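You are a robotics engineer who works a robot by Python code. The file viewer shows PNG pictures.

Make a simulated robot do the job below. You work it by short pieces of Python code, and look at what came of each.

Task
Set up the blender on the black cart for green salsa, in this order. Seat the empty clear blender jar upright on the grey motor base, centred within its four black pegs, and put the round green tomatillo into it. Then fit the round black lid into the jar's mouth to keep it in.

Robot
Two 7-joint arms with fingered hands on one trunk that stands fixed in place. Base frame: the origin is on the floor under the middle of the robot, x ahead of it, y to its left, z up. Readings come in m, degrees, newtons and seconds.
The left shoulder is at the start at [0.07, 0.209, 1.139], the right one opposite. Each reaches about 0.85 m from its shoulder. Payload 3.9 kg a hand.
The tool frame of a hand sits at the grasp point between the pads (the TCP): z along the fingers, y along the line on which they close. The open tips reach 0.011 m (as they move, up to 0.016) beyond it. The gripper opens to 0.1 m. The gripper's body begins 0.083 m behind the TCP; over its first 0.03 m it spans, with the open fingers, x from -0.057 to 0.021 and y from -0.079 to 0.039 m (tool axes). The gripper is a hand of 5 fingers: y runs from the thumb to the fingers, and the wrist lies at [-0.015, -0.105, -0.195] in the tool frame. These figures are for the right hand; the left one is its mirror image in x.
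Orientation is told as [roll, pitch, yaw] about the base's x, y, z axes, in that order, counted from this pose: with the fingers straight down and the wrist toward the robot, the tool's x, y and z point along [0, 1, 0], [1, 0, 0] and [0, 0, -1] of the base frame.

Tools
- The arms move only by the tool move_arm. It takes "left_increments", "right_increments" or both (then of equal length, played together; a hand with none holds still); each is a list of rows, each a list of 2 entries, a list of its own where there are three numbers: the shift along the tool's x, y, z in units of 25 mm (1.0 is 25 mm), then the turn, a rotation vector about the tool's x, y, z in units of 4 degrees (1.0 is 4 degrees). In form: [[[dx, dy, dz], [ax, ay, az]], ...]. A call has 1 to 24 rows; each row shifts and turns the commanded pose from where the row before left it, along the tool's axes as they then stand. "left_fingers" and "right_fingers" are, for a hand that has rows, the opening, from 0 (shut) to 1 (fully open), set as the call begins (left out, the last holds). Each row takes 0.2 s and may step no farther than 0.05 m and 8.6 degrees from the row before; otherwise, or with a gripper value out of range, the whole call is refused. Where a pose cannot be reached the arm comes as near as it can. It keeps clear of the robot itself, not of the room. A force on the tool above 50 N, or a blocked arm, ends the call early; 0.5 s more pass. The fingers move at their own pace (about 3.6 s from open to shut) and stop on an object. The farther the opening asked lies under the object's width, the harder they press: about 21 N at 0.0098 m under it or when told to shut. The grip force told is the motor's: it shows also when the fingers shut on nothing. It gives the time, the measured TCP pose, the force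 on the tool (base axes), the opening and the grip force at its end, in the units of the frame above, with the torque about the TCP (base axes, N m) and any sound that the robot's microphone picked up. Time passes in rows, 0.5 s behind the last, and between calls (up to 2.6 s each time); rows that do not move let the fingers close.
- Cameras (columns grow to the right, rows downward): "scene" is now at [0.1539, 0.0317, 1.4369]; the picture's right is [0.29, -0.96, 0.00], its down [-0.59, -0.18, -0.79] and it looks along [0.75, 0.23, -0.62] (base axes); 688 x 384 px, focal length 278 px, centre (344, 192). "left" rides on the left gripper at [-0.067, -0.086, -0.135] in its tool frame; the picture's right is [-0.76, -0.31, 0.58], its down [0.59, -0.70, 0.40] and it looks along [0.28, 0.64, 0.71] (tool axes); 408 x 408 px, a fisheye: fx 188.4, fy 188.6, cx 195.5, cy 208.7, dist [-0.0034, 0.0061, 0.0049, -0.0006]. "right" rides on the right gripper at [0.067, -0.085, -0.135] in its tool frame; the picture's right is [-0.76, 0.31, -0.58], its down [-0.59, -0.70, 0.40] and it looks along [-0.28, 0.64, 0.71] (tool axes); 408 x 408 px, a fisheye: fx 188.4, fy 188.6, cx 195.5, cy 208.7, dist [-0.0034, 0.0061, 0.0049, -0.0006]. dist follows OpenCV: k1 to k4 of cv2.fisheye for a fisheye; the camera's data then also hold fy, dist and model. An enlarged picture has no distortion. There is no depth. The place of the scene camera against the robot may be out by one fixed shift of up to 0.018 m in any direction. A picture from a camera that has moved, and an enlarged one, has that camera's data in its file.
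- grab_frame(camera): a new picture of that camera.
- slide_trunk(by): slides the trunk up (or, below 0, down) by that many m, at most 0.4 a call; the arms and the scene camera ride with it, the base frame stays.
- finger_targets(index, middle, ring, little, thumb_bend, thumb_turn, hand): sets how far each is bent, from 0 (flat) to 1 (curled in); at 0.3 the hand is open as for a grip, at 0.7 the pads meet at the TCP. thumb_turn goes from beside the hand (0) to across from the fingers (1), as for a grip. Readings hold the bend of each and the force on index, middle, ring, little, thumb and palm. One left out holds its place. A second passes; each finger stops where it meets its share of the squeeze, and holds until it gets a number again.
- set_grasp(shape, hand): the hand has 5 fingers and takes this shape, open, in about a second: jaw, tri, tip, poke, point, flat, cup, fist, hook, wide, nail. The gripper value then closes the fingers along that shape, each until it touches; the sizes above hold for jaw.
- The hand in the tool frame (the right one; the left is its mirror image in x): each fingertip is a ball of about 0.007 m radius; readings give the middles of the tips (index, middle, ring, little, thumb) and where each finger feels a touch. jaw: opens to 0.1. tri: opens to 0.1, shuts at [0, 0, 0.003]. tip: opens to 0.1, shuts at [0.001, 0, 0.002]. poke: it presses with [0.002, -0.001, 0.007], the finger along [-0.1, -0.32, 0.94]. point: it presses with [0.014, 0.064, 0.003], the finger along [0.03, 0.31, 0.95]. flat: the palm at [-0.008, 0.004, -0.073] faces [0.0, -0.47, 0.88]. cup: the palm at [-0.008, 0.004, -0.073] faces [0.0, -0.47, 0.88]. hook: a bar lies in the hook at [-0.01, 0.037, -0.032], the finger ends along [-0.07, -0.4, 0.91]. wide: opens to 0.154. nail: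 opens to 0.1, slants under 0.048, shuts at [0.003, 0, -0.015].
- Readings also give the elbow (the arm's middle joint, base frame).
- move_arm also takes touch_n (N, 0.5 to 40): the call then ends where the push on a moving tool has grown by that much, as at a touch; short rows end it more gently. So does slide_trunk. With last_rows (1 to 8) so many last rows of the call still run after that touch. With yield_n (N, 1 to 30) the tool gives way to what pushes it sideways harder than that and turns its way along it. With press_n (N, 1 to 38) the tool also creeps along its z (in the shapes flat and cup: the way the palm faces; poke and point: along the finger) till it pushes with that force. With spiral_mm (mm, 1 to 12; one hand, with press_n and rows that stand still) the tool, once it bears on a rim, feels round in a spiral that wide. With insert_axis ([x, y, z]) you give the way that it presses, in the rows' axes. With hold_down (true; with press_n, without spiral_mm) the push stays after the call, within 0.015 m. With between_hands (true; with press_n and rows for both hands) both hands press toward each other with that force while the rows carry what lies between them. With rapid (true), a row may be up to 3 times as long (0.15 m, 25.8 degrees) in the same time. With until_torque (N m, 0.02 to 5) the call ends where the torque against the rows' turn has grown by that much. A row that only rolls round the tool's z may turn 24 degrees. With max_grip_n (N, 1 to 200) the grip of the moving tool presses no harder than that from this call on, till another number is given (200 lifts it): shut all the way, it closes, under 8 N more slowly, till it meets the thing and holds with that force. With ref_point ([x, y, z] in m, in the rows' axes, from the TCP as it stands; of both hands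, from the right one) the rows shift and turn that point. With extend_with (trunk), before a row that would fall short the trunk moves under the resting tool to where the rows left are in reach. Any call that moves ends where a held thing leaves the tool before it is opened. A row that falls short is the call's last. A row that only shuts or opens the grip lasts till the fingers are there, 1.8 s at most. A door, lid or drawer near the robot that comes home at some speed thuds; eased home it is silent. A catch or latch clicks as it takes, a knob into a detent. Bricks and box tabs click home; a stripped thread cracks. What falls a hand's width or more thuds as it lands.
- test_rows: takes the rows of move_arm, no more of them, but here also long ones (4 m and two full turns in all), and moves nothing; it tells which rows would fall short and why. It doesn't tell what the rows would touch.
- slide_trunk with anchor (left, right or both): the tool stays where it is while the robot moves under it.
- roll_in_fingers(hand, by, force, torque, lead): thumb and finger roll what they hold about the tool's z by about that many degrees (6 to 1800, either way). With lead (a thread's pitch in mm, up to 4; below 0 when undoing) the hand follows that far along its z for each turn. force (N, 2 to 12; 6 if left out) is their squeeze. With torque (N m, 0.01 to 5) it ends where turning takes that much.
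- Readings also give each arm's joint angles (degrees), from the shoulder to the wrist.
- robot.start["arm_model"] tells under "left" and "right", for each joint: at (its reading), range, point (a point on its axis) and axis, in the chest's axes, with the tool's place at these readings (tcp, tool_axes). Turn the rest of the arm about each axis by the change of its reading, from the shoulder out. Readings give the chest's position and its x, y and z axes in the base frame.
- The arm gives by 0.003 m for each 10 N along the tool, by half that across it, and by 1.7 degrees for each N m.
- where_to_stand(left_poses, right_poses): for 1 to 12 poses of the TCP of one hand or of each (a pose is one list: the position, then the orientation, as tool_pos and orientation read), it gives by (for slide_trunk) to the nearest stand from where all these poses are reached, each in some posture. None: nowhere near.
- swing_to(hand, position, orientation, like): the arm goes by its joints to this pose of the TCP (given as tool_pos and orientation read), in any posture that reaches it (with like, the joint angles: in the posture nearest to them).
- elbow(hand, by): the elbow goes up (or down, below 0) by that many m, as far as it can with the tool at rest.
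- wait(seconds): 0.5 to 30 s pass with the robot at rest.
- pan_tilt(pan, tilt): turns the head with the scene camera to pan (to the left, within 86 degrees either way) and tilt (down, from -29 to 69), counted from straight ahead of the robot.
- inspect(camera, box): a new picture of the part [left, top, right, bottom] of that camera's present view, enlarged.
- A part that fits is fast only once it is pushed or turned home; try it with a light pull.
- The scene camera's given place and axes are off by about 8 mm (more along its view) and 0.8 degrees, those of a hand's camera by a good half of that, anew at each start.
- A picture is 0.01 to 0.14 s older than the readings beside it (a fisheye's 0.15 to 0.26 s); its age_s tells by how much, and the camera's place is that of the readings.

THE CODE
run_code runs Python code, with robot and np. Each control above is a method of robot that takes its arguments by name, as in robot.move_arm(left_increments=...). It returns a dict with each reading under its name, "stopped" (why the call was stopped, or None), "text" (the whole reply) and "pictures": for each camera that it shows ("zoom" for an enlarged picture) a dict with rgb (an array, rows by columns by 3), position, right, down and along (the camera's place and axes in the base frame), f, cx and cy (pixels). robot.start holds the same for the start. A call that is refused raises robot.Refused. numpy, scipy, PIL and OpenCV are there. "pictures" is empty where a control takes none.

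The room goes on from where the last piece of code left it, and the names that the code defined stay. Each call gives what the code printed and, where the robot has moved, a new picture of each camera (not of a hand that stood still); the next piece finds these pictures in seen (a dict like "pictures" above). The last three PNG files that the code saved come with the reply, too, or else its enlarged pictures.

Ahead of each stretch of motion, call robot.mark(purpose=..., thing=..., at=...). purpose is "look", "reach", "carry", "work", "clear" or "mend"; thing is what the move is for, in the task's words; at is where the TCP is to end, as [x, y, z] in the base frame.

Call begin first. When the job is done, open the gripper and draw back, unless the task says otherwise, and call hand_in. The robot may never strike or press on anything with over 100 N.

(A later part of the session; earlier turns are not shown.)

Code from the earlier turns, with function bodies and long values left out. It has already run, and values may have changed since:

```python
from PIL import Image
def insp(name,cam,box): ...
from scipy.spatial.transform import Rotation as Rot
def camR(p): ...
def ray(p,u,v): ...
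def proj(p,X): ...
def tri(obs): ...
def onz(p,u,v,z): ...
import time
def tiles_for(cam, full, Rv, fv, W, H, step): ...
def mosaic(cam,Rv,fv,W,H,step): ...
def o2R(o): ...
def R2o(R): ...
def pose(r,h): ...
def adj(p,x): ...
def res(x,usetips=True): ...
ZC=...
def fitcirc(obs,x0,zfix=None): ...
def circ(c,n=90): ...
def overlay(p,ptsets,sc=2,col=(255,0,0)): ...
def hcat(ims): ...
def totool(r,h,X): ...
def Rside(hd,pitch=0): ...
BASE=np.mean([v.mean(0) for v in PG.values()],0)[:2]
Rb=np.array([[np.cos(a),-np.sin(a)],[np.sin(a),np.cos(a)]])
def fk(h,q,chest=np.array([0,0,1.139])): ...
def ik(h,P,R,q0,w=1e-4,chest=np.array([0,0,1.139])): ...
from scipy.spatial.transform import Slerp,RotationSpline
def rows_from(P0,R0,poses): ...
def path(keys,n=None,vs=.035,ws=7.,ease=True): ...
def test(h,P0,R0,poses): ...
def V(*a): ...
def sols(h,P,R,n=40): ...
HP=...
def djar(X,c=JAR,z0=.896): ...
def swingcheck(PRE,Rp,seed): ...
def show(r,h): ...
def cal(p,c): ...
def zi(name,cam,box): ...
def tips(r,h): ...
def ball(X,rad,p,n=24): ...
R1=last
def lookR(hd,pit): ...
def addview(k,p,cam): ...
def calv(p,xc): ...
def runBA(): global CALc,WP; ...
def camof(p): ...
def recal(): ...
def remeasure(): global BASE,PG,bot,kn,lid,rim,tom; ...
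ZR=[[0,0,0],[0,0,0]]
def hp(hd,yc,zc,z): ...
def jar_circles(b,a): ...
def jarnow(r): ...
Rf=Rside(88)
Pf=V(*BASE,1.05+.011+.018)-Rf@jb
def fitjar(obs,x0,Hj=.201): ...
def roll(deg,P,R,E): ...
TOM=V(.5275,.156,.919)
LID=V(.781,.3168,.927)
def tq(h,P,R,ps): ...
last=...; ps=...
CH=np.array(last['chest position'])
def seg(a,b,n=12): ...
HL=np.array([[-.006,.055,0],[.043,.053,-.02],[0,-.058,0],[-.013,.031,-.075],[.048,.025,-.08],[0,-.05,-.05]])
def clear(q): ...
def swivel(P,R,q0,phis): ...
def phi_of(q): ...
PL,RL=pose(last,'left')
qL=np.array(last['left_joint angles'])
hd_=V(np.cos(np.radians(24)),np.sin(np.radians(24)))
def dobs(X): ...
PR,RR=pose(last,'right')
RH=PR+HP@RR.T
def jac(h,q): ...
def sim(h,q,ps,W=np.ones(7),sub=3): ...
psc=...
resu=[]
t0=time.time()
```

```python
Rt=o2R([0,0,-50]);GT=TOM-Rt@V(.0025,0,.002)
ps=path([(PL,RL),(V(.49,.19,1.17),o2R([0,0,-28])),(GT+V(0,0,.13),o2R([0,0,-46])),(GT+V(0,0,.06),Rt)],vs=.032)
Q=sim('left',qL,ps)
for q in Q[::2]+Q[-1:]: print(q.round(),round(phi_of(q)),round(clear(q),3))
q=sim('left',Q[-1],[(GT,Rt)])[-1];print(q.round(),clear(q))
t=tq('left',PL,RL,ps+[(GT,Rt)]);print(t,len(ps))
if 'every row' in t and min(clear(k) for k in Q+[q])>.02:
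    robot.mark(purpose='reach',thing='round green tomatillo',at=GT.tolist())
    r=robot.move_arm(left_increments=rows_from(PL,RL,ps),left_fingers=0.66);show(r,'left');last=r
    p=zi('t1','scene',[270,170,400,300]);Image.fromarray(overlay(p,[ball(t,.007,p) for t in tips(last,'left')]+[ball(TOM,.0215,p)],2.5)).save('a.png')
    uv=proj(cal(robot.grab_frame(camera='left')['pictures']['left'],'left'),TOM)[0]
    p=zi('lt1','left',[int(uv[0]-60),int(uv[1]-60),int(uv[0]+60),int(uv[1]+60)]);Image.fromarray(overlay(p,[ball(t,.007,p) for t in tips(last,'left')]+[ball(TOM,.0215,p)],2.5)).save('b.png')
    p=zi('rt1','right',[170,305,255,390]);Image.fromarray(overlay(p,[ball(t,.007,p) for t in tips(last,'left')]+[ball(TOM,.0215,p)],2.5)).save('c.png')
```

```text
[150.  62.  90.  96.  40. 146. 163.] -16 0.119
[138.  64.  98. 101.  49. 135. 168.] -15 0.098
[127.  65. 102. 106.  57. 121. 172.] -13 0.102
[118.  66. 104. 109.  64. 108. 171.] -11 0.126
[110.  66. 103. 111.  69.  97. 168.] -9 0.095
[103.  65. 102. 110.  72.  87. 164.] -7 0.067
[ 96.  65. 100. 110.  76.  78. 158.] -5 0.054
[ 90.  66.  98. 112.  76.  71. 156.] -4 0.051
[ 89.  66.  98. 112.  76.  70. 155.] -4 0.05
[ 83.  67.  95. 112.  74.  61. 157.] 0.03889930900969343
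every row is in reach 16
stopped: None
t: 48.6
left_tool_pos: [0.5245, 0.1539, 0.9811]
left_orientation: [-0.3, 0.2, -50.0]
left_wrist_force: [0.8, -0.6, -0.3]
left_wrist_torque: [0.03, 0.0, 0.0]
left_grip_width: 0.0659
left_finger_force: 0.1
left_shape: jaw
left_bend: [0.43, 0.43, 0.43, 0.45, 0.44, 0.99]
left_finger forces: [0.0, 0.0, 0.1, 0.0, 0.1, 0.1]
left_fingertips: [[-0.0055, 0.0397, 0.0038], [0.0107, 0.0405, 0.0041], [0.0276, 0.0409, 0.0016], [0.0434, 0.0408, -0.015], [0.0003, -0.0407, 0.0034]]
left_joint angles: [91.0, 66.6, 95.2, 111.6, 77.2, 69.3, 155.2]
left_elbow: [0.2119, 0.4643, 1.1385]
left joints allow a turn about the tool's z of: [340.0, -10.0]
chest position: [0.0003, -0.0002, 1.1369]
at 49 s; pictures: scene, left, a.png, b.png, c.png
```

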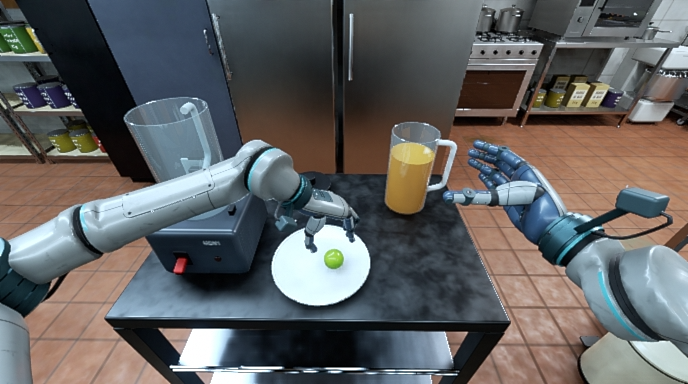

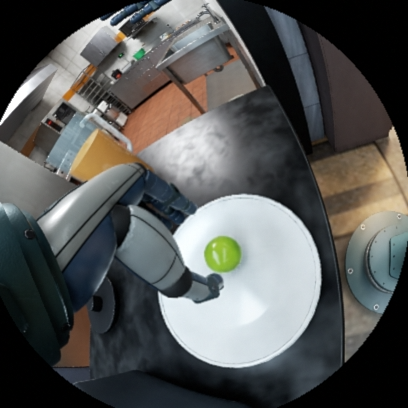

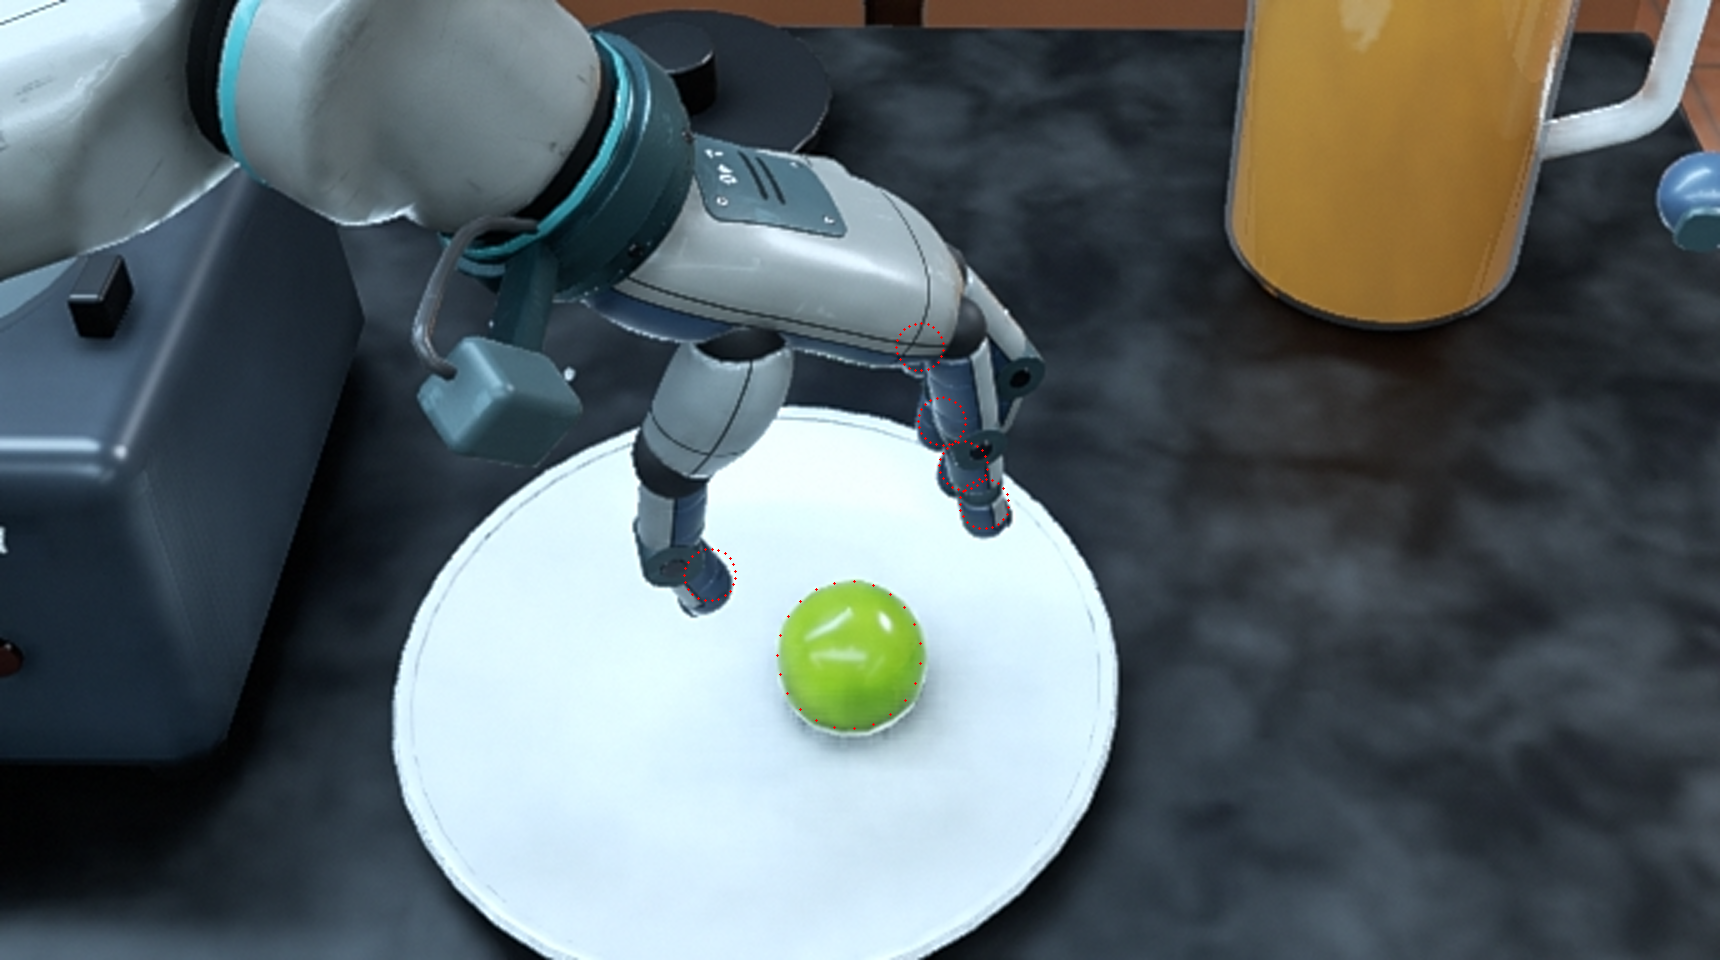

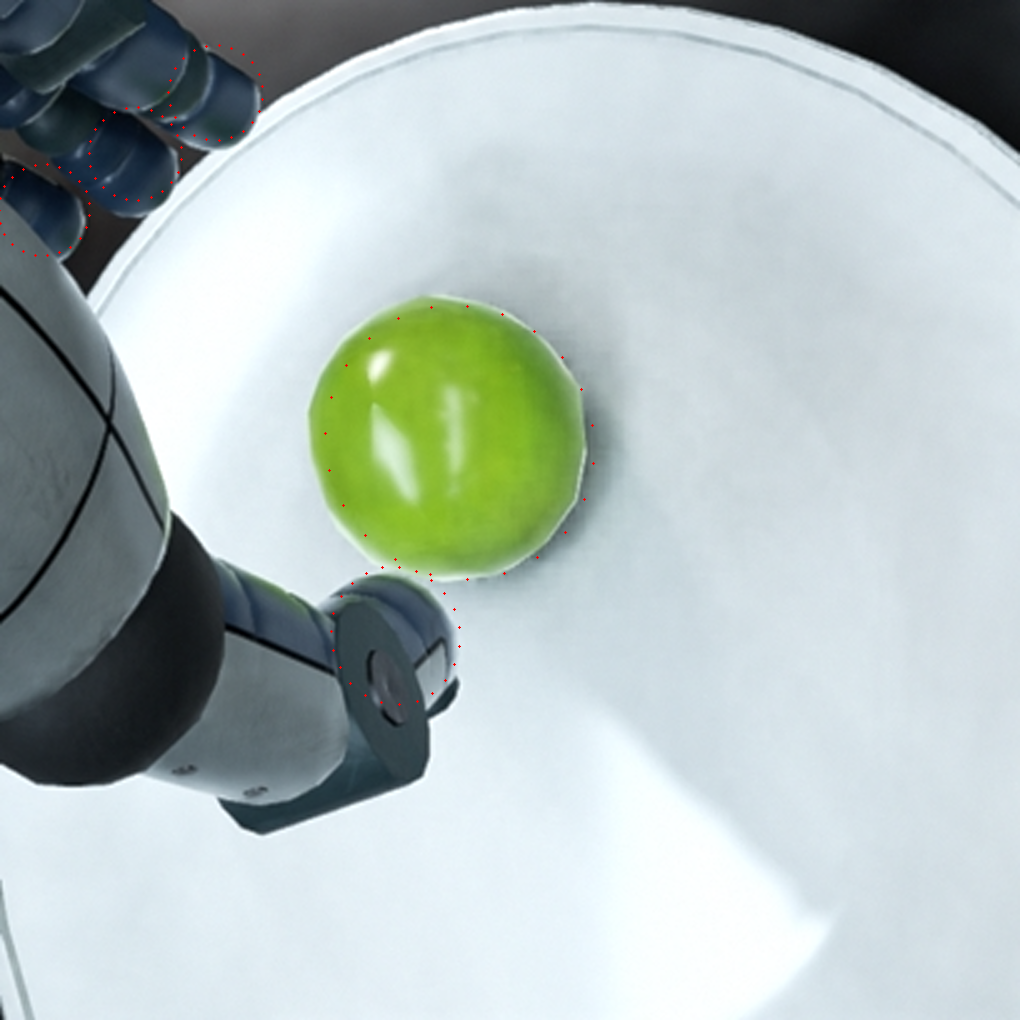

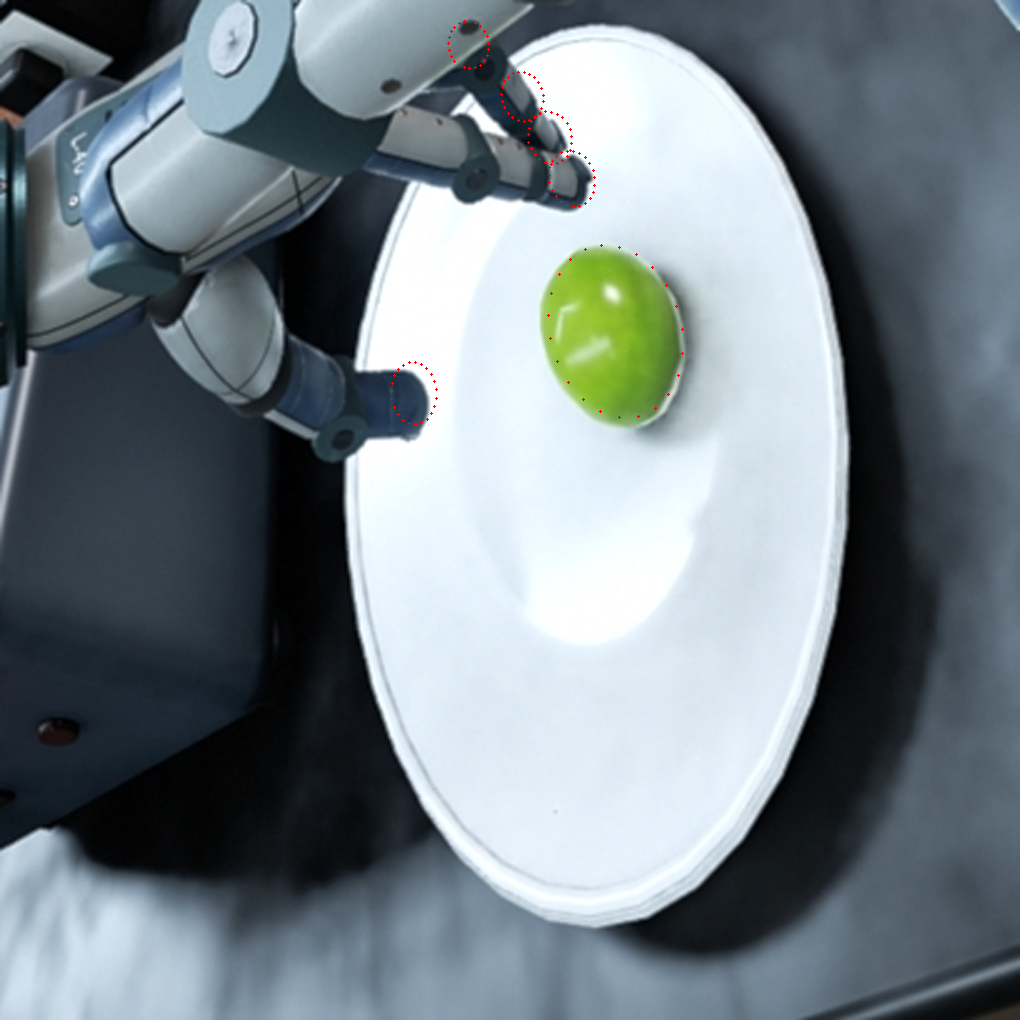

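```python
T2,e=tri([(ZC['t1'],853/2.5,656/2.5),(ZC['lt1'],447/2.5,437/2.5),(ZC['rt1'],612/2.5,336/2.5)]);print(T2,e)
HOV=last
GT=V(T2[0]+.0005,T2[1]+.0005,min(T2[2],.9205))-Rt@V(.0022,0,.001);print(GT)
P0,R0=pose(last,'left')
r=robot.move_arm(left_increments=rows_from(P0,R0,path([(P0,R0),(GT,Rt)],n=6)),left_fingers=0.6);last=r;print(r['left_tool_pos'],r['left_finger forces'],r['left_wrist_force'])
if max(r['left_finger forces'])<.5:
    r=robot.move_arm(left_increments=[ZR]*2,left_fingers=0.33,max_grip_n=8);last=r
show(r,'left')
p=zi('t2','scene',[270,180,400,300]);Image.fromarray(overlay(p,[],2.5)).save('a.png')
p=zi('lt2','left',[150,170,270,290]);Image.fromarray(overlay(p,[],2.5)).save('b.png')
p=zi('rt2','right',[180,305,260,385]);Image.fromarray(overlay(p,[],2.5)).save('c.png')
```

```text
[0.5263 0.1554 0.9212] [0.0013 0.002  0.0014]
[0.5251 0.1545 0.9215]
[0.5255, 0.155, 0.9218] [0.0, 0.0, 0.1, 0.1, 0.0, 0.1] [-0.6, -0.6, -0.1]
stopped: None
t: 51.8
left_tool_pos: [0.5257, 0.155, 0.9217]
left_orientation: [0.1, 0.1, -50.1]
left_wrist_force: [-0.4, -1.4, 0.5]
left_mean force: [-0.11, -0.27, -0.37]
left_wrist_torque: [-0.01, -0.01, 0.0]
left_grip_width: 0.0346
left_finger_force: 3.6
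left_shape: jaw
left_bend: [0.59, 0.59, 0.64, 0.65, 0.55, 1.0]
left_finger forces: [3.0, 1.3, 0.0, 0.0, 4.3, 0.1]
left_fingertips: [[-0.0057, 0.0198, 0.0036], [0.0106, 0.0211, 0.0045], [0.0278, 0.0144, 0.0008], [0.042, 0.0155, -0.0109], [0.0001, -0.0315, 0.0027]]
left_touch: [[-0.0059, 0.0147, 0.0042], [0.0081, 0.016, 0.0043], -, -, [-0.0009, -0.025, 0.0032]]
left_joint angles: [82.5, 66.8, 94.9, 112.0, 73.6, 61.5, 157.1]
left_elbow: [0.208, 0.4635, 1.1233]
left joints allow a turn about the tool's z of: [340.0, -10.0]
chest position: [-0.0007, 0.0002, 1.1396]
at 52 s; pictures: scene, left, a.png, b.png, c.png
```

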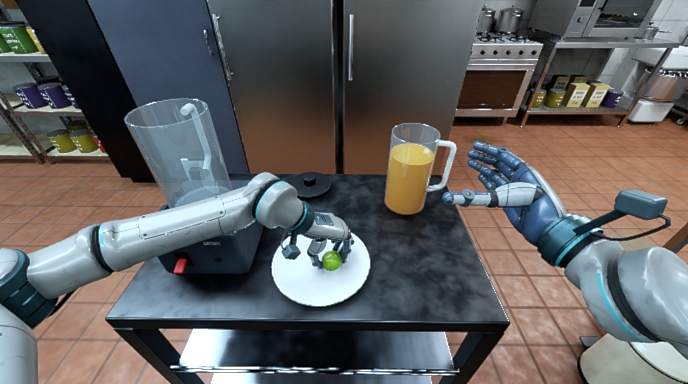

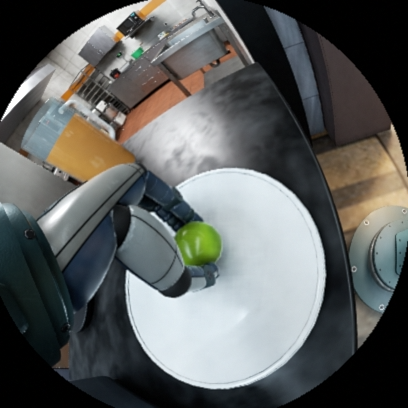

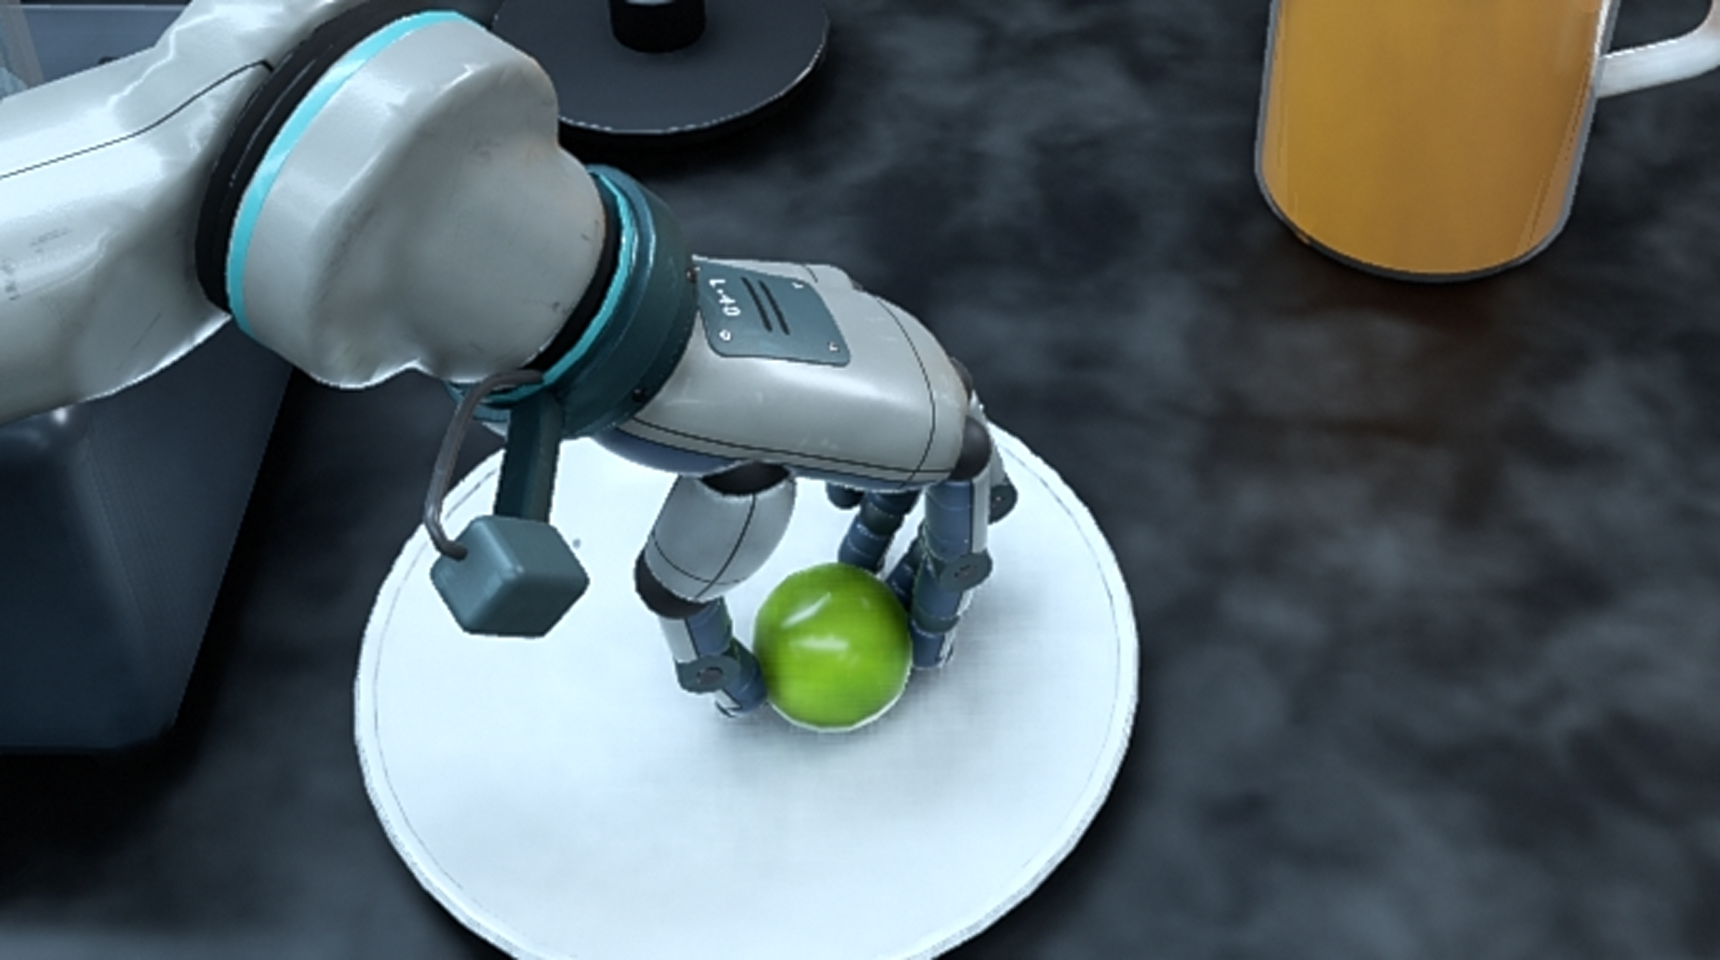

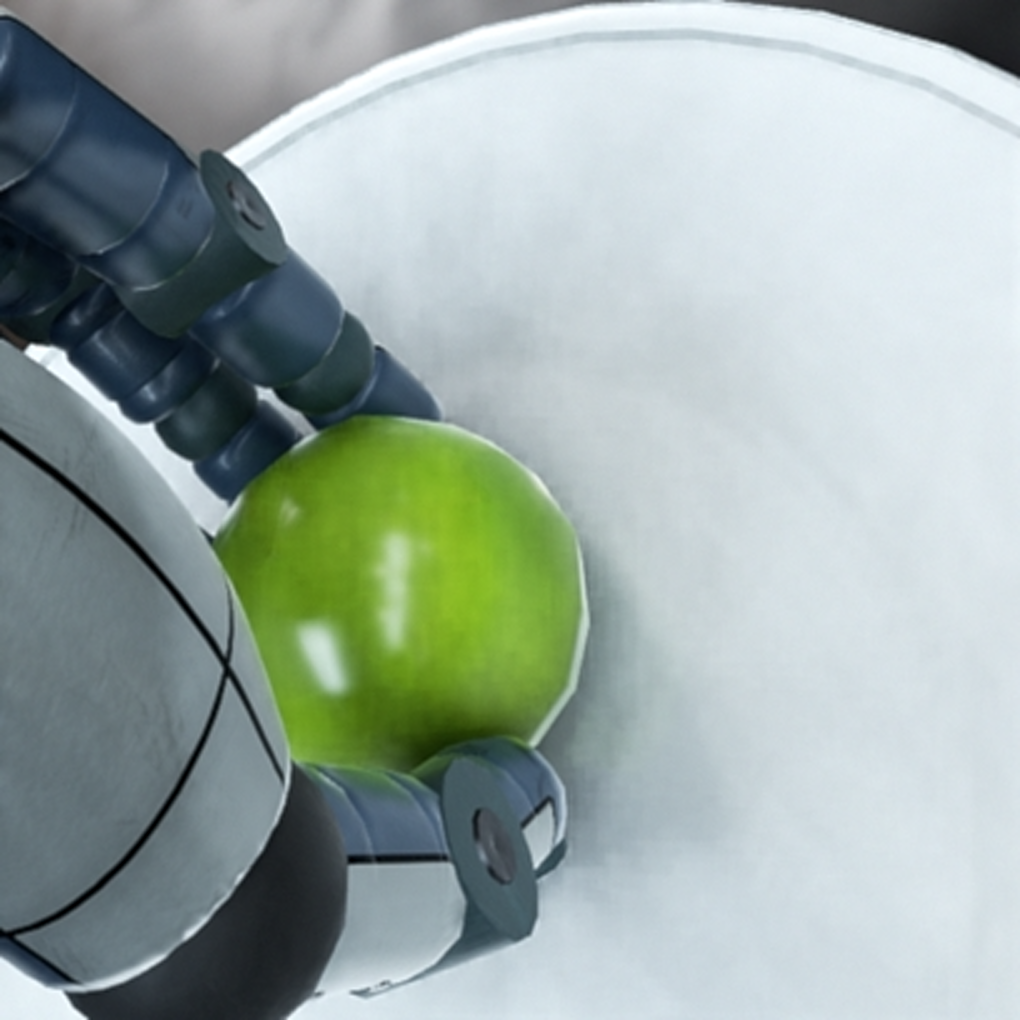

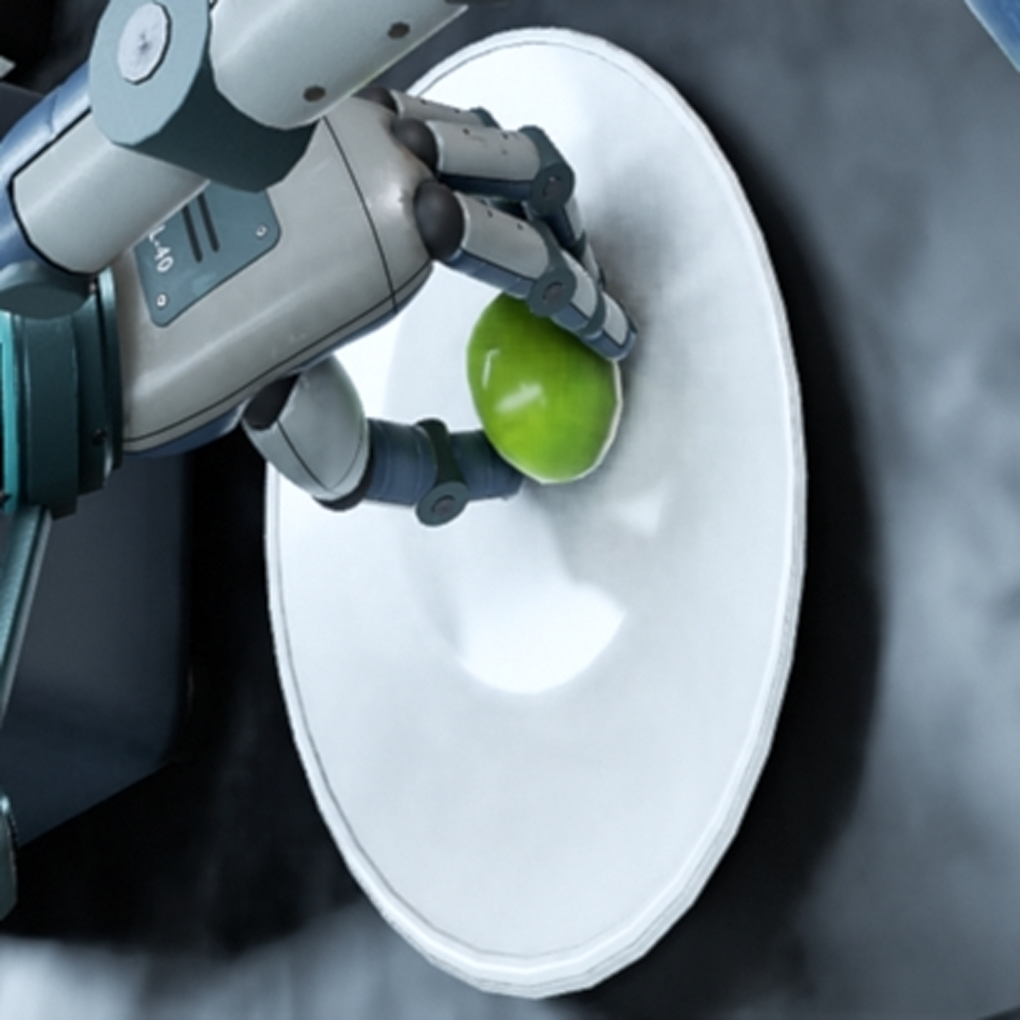

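```python
for n,a_,b_ in(('iPIP',(965,570),(552,291)),('mPIP',(998,497),(554,186)),('thIP',(708,674),(444,504)),('iMCP',(962,445),(436,215)),('thMCP',(672,578),(335,480)),('mMCP',(948,385),(412,143))):
    X,e=tri([(ZC['t2'],a_[0]/2.5,a_[1]/2.5),(ZC['rt2'],b_[0]/2.5,b_[1]/2.5)]);print(n,totool(last,'left',X),e)
X,e=tri([(ZC['t1'],1022/2.5,377/2.5),(ZC['rt1'],486/2.5,68/2.5)]);print('mPIP at 66',totool(HOV,'left',X),e)
CH=np.array(last['chest position'])
P0,R0=pose(last,'left');qL=np.array(last['left_joint angles'])
Rj=o2R([0,0,-35]);HC=V(.011,-.002,0);OJ=V(*BASE,1.275)-Rj@HC
ps=path([(P0,R0),(P0+V(0,.003,.08),R0),(V(.515,.21,1.20),o2R([0,0,-44])),(V(.505,.31,1.295),o2R([0,0,-39])),(OJ+V(0,-.01,.018),Rj),(OJ,Rj)],vs=.032)
Q=sim('left',qL,ps)
for q in Q[::2]+Q[-1:]: print(q.round(),round(phi_of(q)),round(clear(q),3))
t=tq('left',P0,R0,ps+[(OJ-V(0,0,.125),Rj)]);print(t,len(ps))
if 'every row' in t and min(clear(k) for k in Q)>.02:
    robot.mark(purpose='carry',thing='round green tomatillo',at=(OJ-V(0,0,.115)).tolist())
    r=robot.move_arm(left_increments=rows_from(P0,R0,ps));show(r,'left');last=r
    J=jar_circles(V(*BASE,1.036),V(0,0,1))
    p=zi('t3','scene',[70,20,230,180]);Image.fromarray(overlay(p,[ball(t,.007,p) for t in tips(last,'left')]+J,3)[:,400:1700]).save('a.png')
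    p=zi('lt3','left',[110,150,290,330]);Image.fromarray(overlay(p,J,2.5)).save('b.png')
    p=zi('rt3','right',[25,275,115,365]);Image.fromarray(overlay(p,[ball(t,.007,p) for t in tips(last,'left')]+J,2.5)).save('c.png')
```

```text
iPIP [-0.0178  0.0264 -0.0344] [0.0003 0.0003]
mPIP [ 0.0003  0.0445 -0.0353] [0.0003 0.0003]
thIP [-0.0097 -0.0435 -0.0166] [0.0002 0.0002]
iMCP [-0.0124  0.0274 -0.0774] [0.0008 0.0008]
thMCP [-0.0075 -0.0497 -0.0541] [0.001 0.001]
mMCP [ 0.0075  0.0322 -0.079 ] [0.0011 0.0011]
mPIP at 66 [ 0.0003  0.0527 -0.0385] [0.0017 0.0017]
[ 84.  67.  95. 112.  74.  63. 157.] -2 0.049
[ 89.  66.  98. 111.  76.  71. 154.] -4 0.049
[ 96.  66. 101. 109.  78.  80. 153.] -6 0.048
[103.  64. 103. 105.  78.  89. 150.] -9 0.053
[110.  63. 104.  99.  77.  99. 146.] -12 0.073
[117.  61. 103.  91.  75. 108. 140.] -16 0.094
[125.  59. 101.  79.  71. 119. 130.] -20 0.065
[129.  61.  98.  72.  68. 124. 121.] -24 0.049
[132.  63.  94.  64.  63. 129. 110.] -27 0.046
[131.  66.  93.  65.  64. 127. 109.] -27 0.027
[131.  66.  93.  65.  64. 127. 109.] -27 0.027
every row is in reach 19
stopped: None
t: 56.2
left_tool_pos: [0.4954, 0.4197, 1.2748]
left_orientation: [0.4, -0.2, -34.9]
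left_wrist_force: [-0.5, -0.4, -0.7]
left_wrist_torque: [0.02, 0.0, -0.02]
left_grip_width: 0.0316
left_finger_force: 0.4
left_shape: jaw
left_bend: [0.57, 0.59, 0.64, 0.65, 0.54, 1.0]
left_finger forces: [0.8, 0.3, 0.0, 0.0, 1.1, 0.0]
left_fingertips: [[-0.0057, 0.0198, 0.0036], [0.0106, 0.0211, 0.0045], [0.0278, 0.0144, 0.0008], [0.042, 0.0155, -0.0109], [-0.0003, -0.0333, 0.003]]
left_touch: [[-0.0059, 0.0149, 0.0049], [0.0084, 0.0162, 0.0052], -, -, [-0.003, -0.0268, 0.0029]]
left_joint angles: [131.9, 66.6, 92.5, 66.4, 64.5, 126.7, 109.8]
left_elbow: [0.1758, 0.4637, 1.2356]
left joints allow a turn about the tool's z of: [30.0, -90.0]
chest position: [-0.0006, 0.0002, 1.1397]
at 56 s; pictures: scene, left, a.png, b.png, c.png
```

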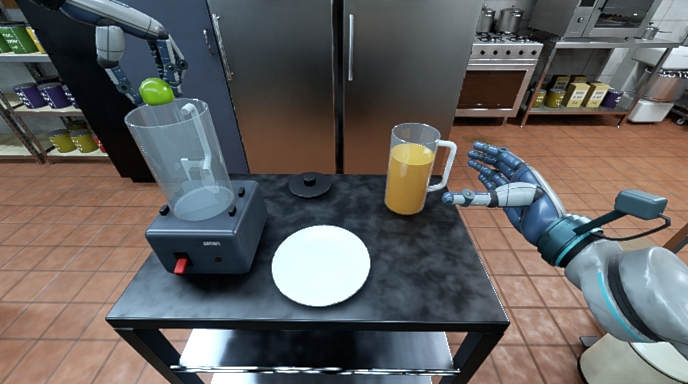

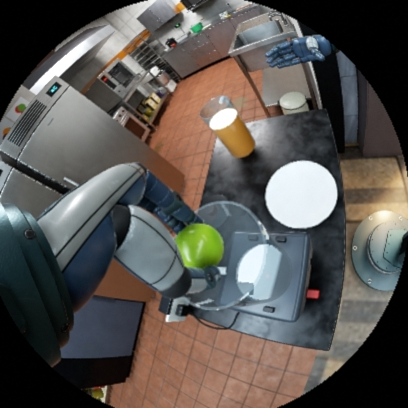

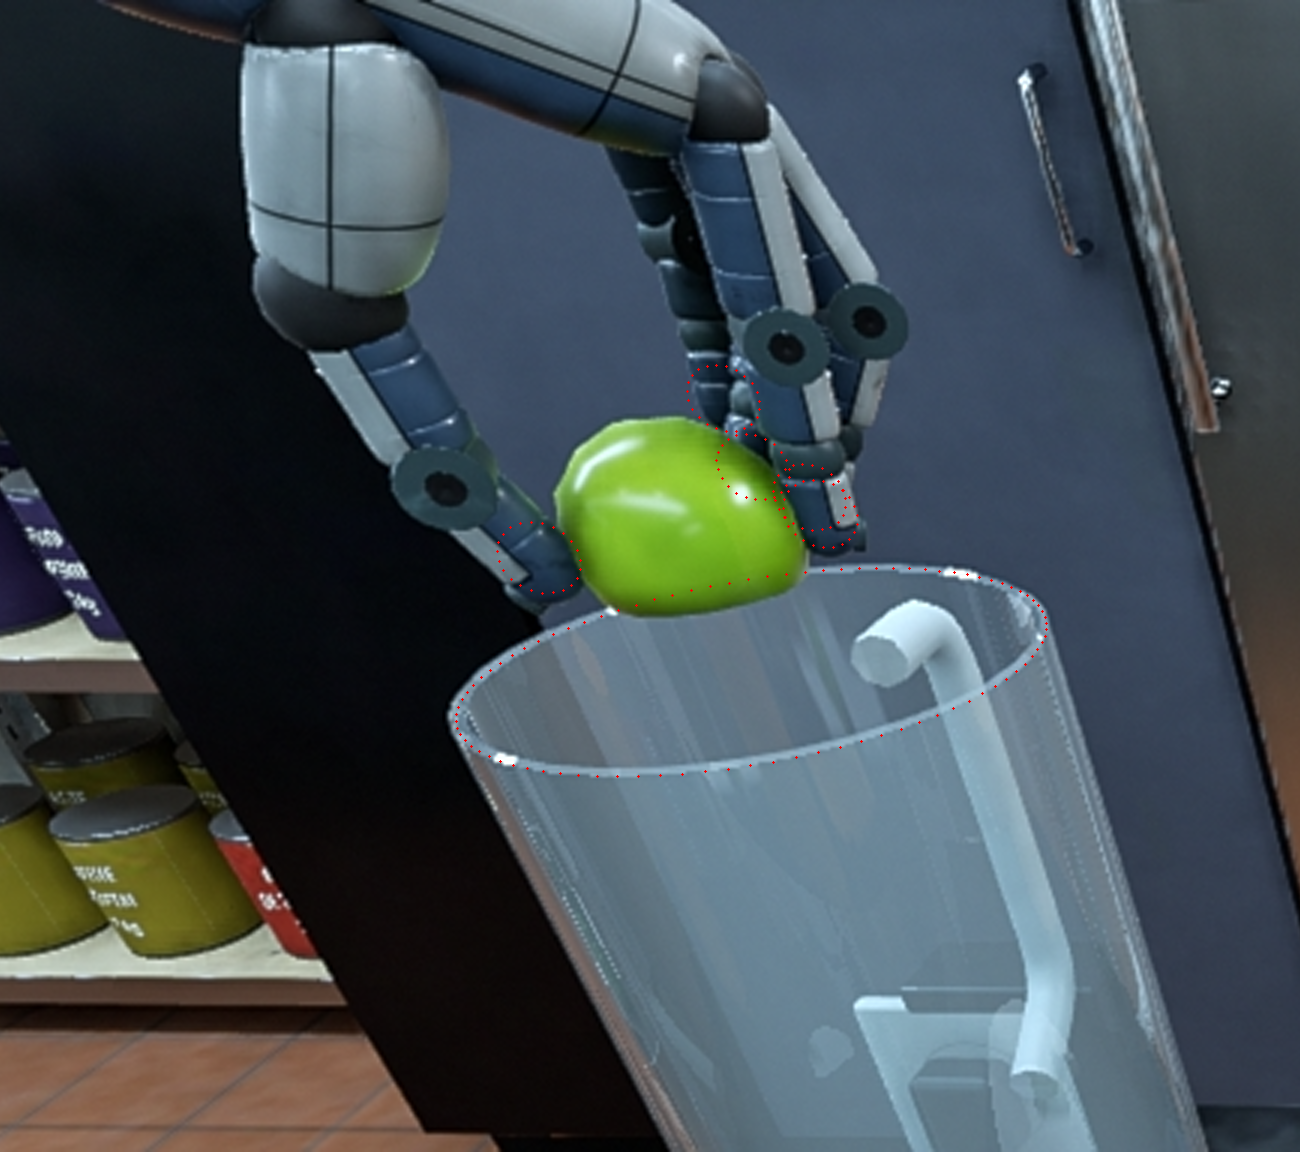

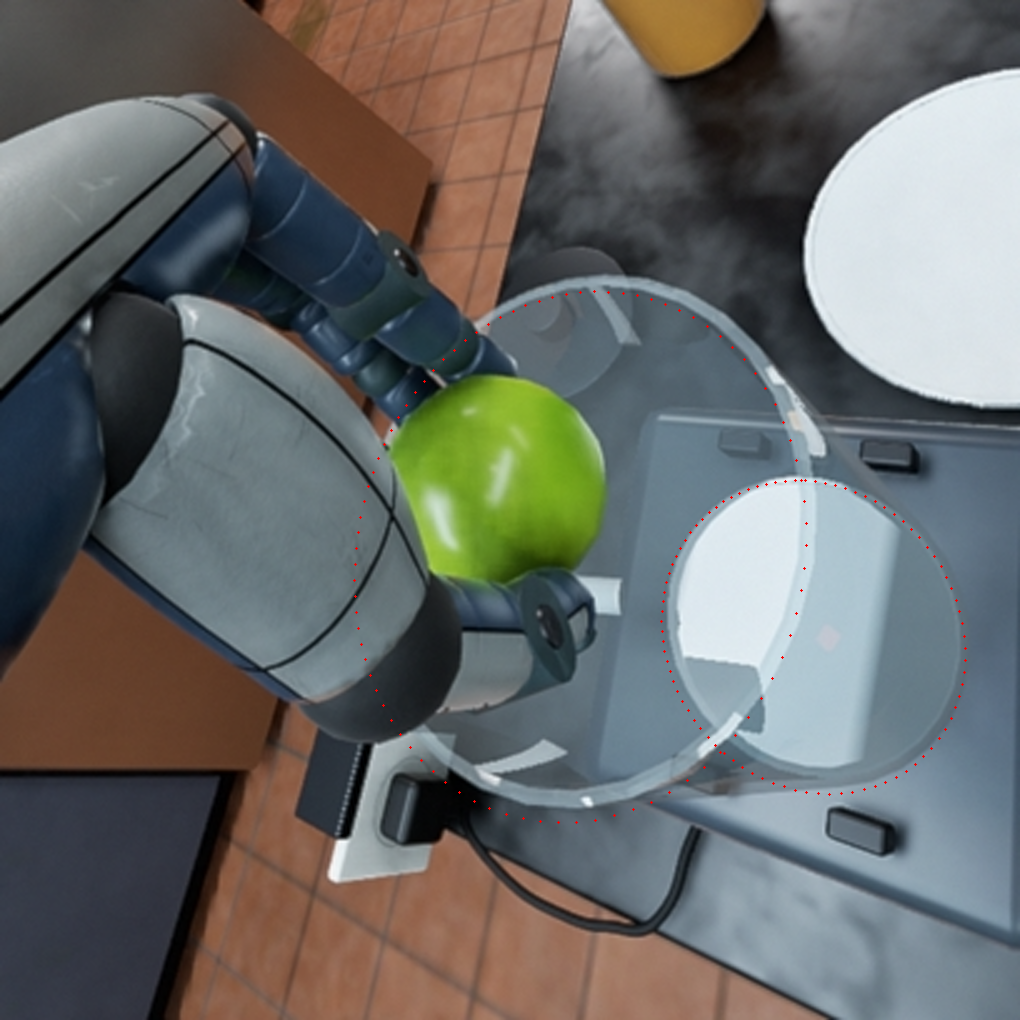

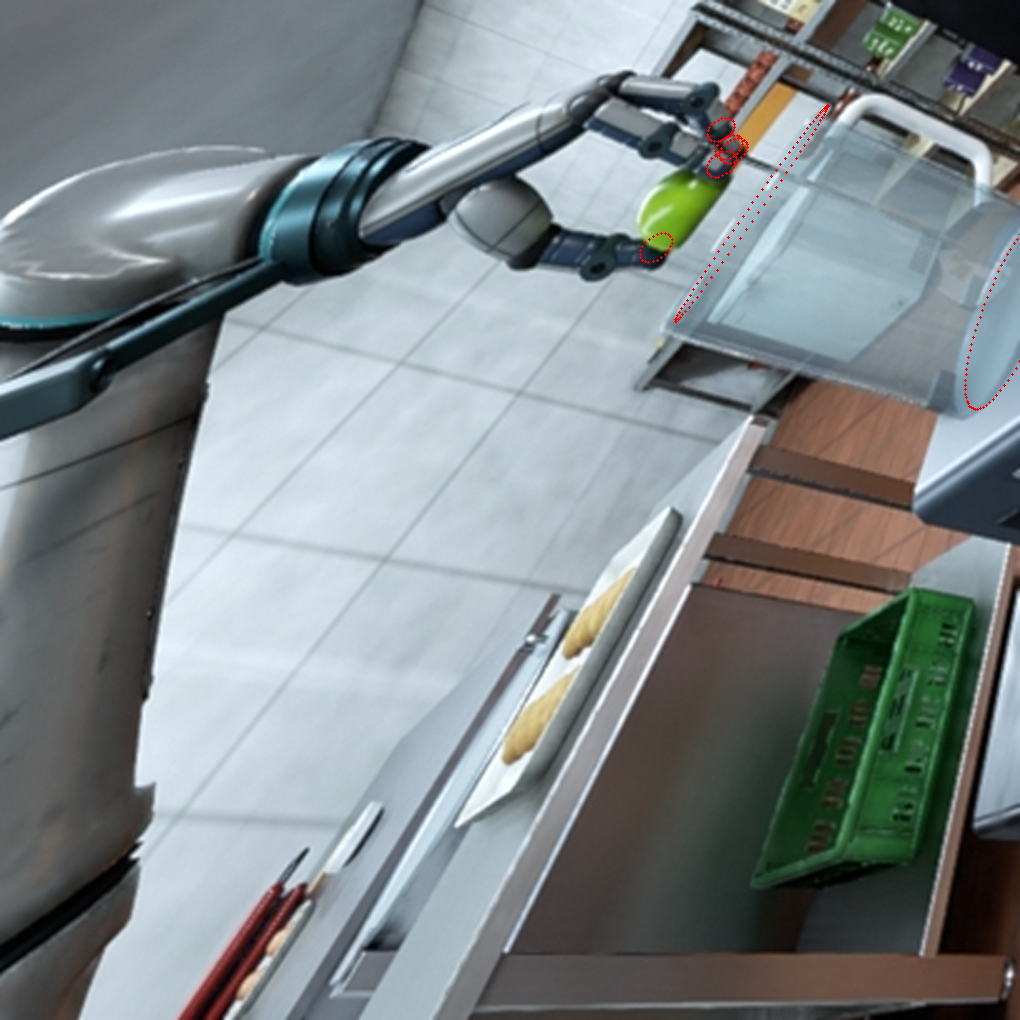

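```python
P0,R0=pose(last,'left');OV=last
IN=V(*BASE,1.213)-Rj@V(.009,-.0015,0)
robot.mark(purpose='carry',thing='round green tomatillo',at=IN.tolist())
r=robot.move_arm(left_increments=rows_from(P0,R0,path([(P0,R0),(IN,Rj)],n=7)),left_fingers=0.27);show(r,'left');last=r
p=zi('t4','scene',[80,50,240,230]);Image.fromarray(overlay(p,J,3)[:,400:1700]).save('a.png')
p=zi('lt4','left',[100,130,310,340]);Image.fromarray(overlay(p,J,2.5)).save('b.png')
```

```text
stopped: None
t: 58.1
left_tool_pos: [0.4965, 0.419, 1.2132]
left_orientation: [-0.2, -0.3, -35.0]
left_wrist_force: [0.5, 0.4, -0.5]
left_wrist_torque: [0.0, 0.0, -0.03]
left_grip_width: 0.0291
left_finger_force: 3.2
left_shape: jaw
left_bend: [0.58, 0.6, 0.66, 0.67, 0.55, 1.0]
left_finger forces: [3.5, 1.9, 0.1, 0.0, 5.2, 0.0]
left_fingertips: [[-0.0054, 0.019, 0.004], [0.0115, 0.0197, 0.0036], [0.0266, 0.0123, 0.0013], [0.0413, 0.0141, -0.0109], [-0.0004, -0.032, 0.0034]]
left_touch: [[-0.0047, 0.0139, 0.0052], [0.0077, 0.015, 0.0048], -, -, [-0.0027, -0.0254, 0.0034]]
left_joint angles: [124.6, 75.2, 93.5, 78.0, 71.0, 116.5, 116.8]
left_elbow: [0.1519, 0.4785, 1.1979]
left joints allow a turn about the tool's z of: [50.0, -90.0]
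chest position: [-0.0006, 0.0004, 1.1397]
at 58 s; pictures: scene, left, a.png, b.png
```

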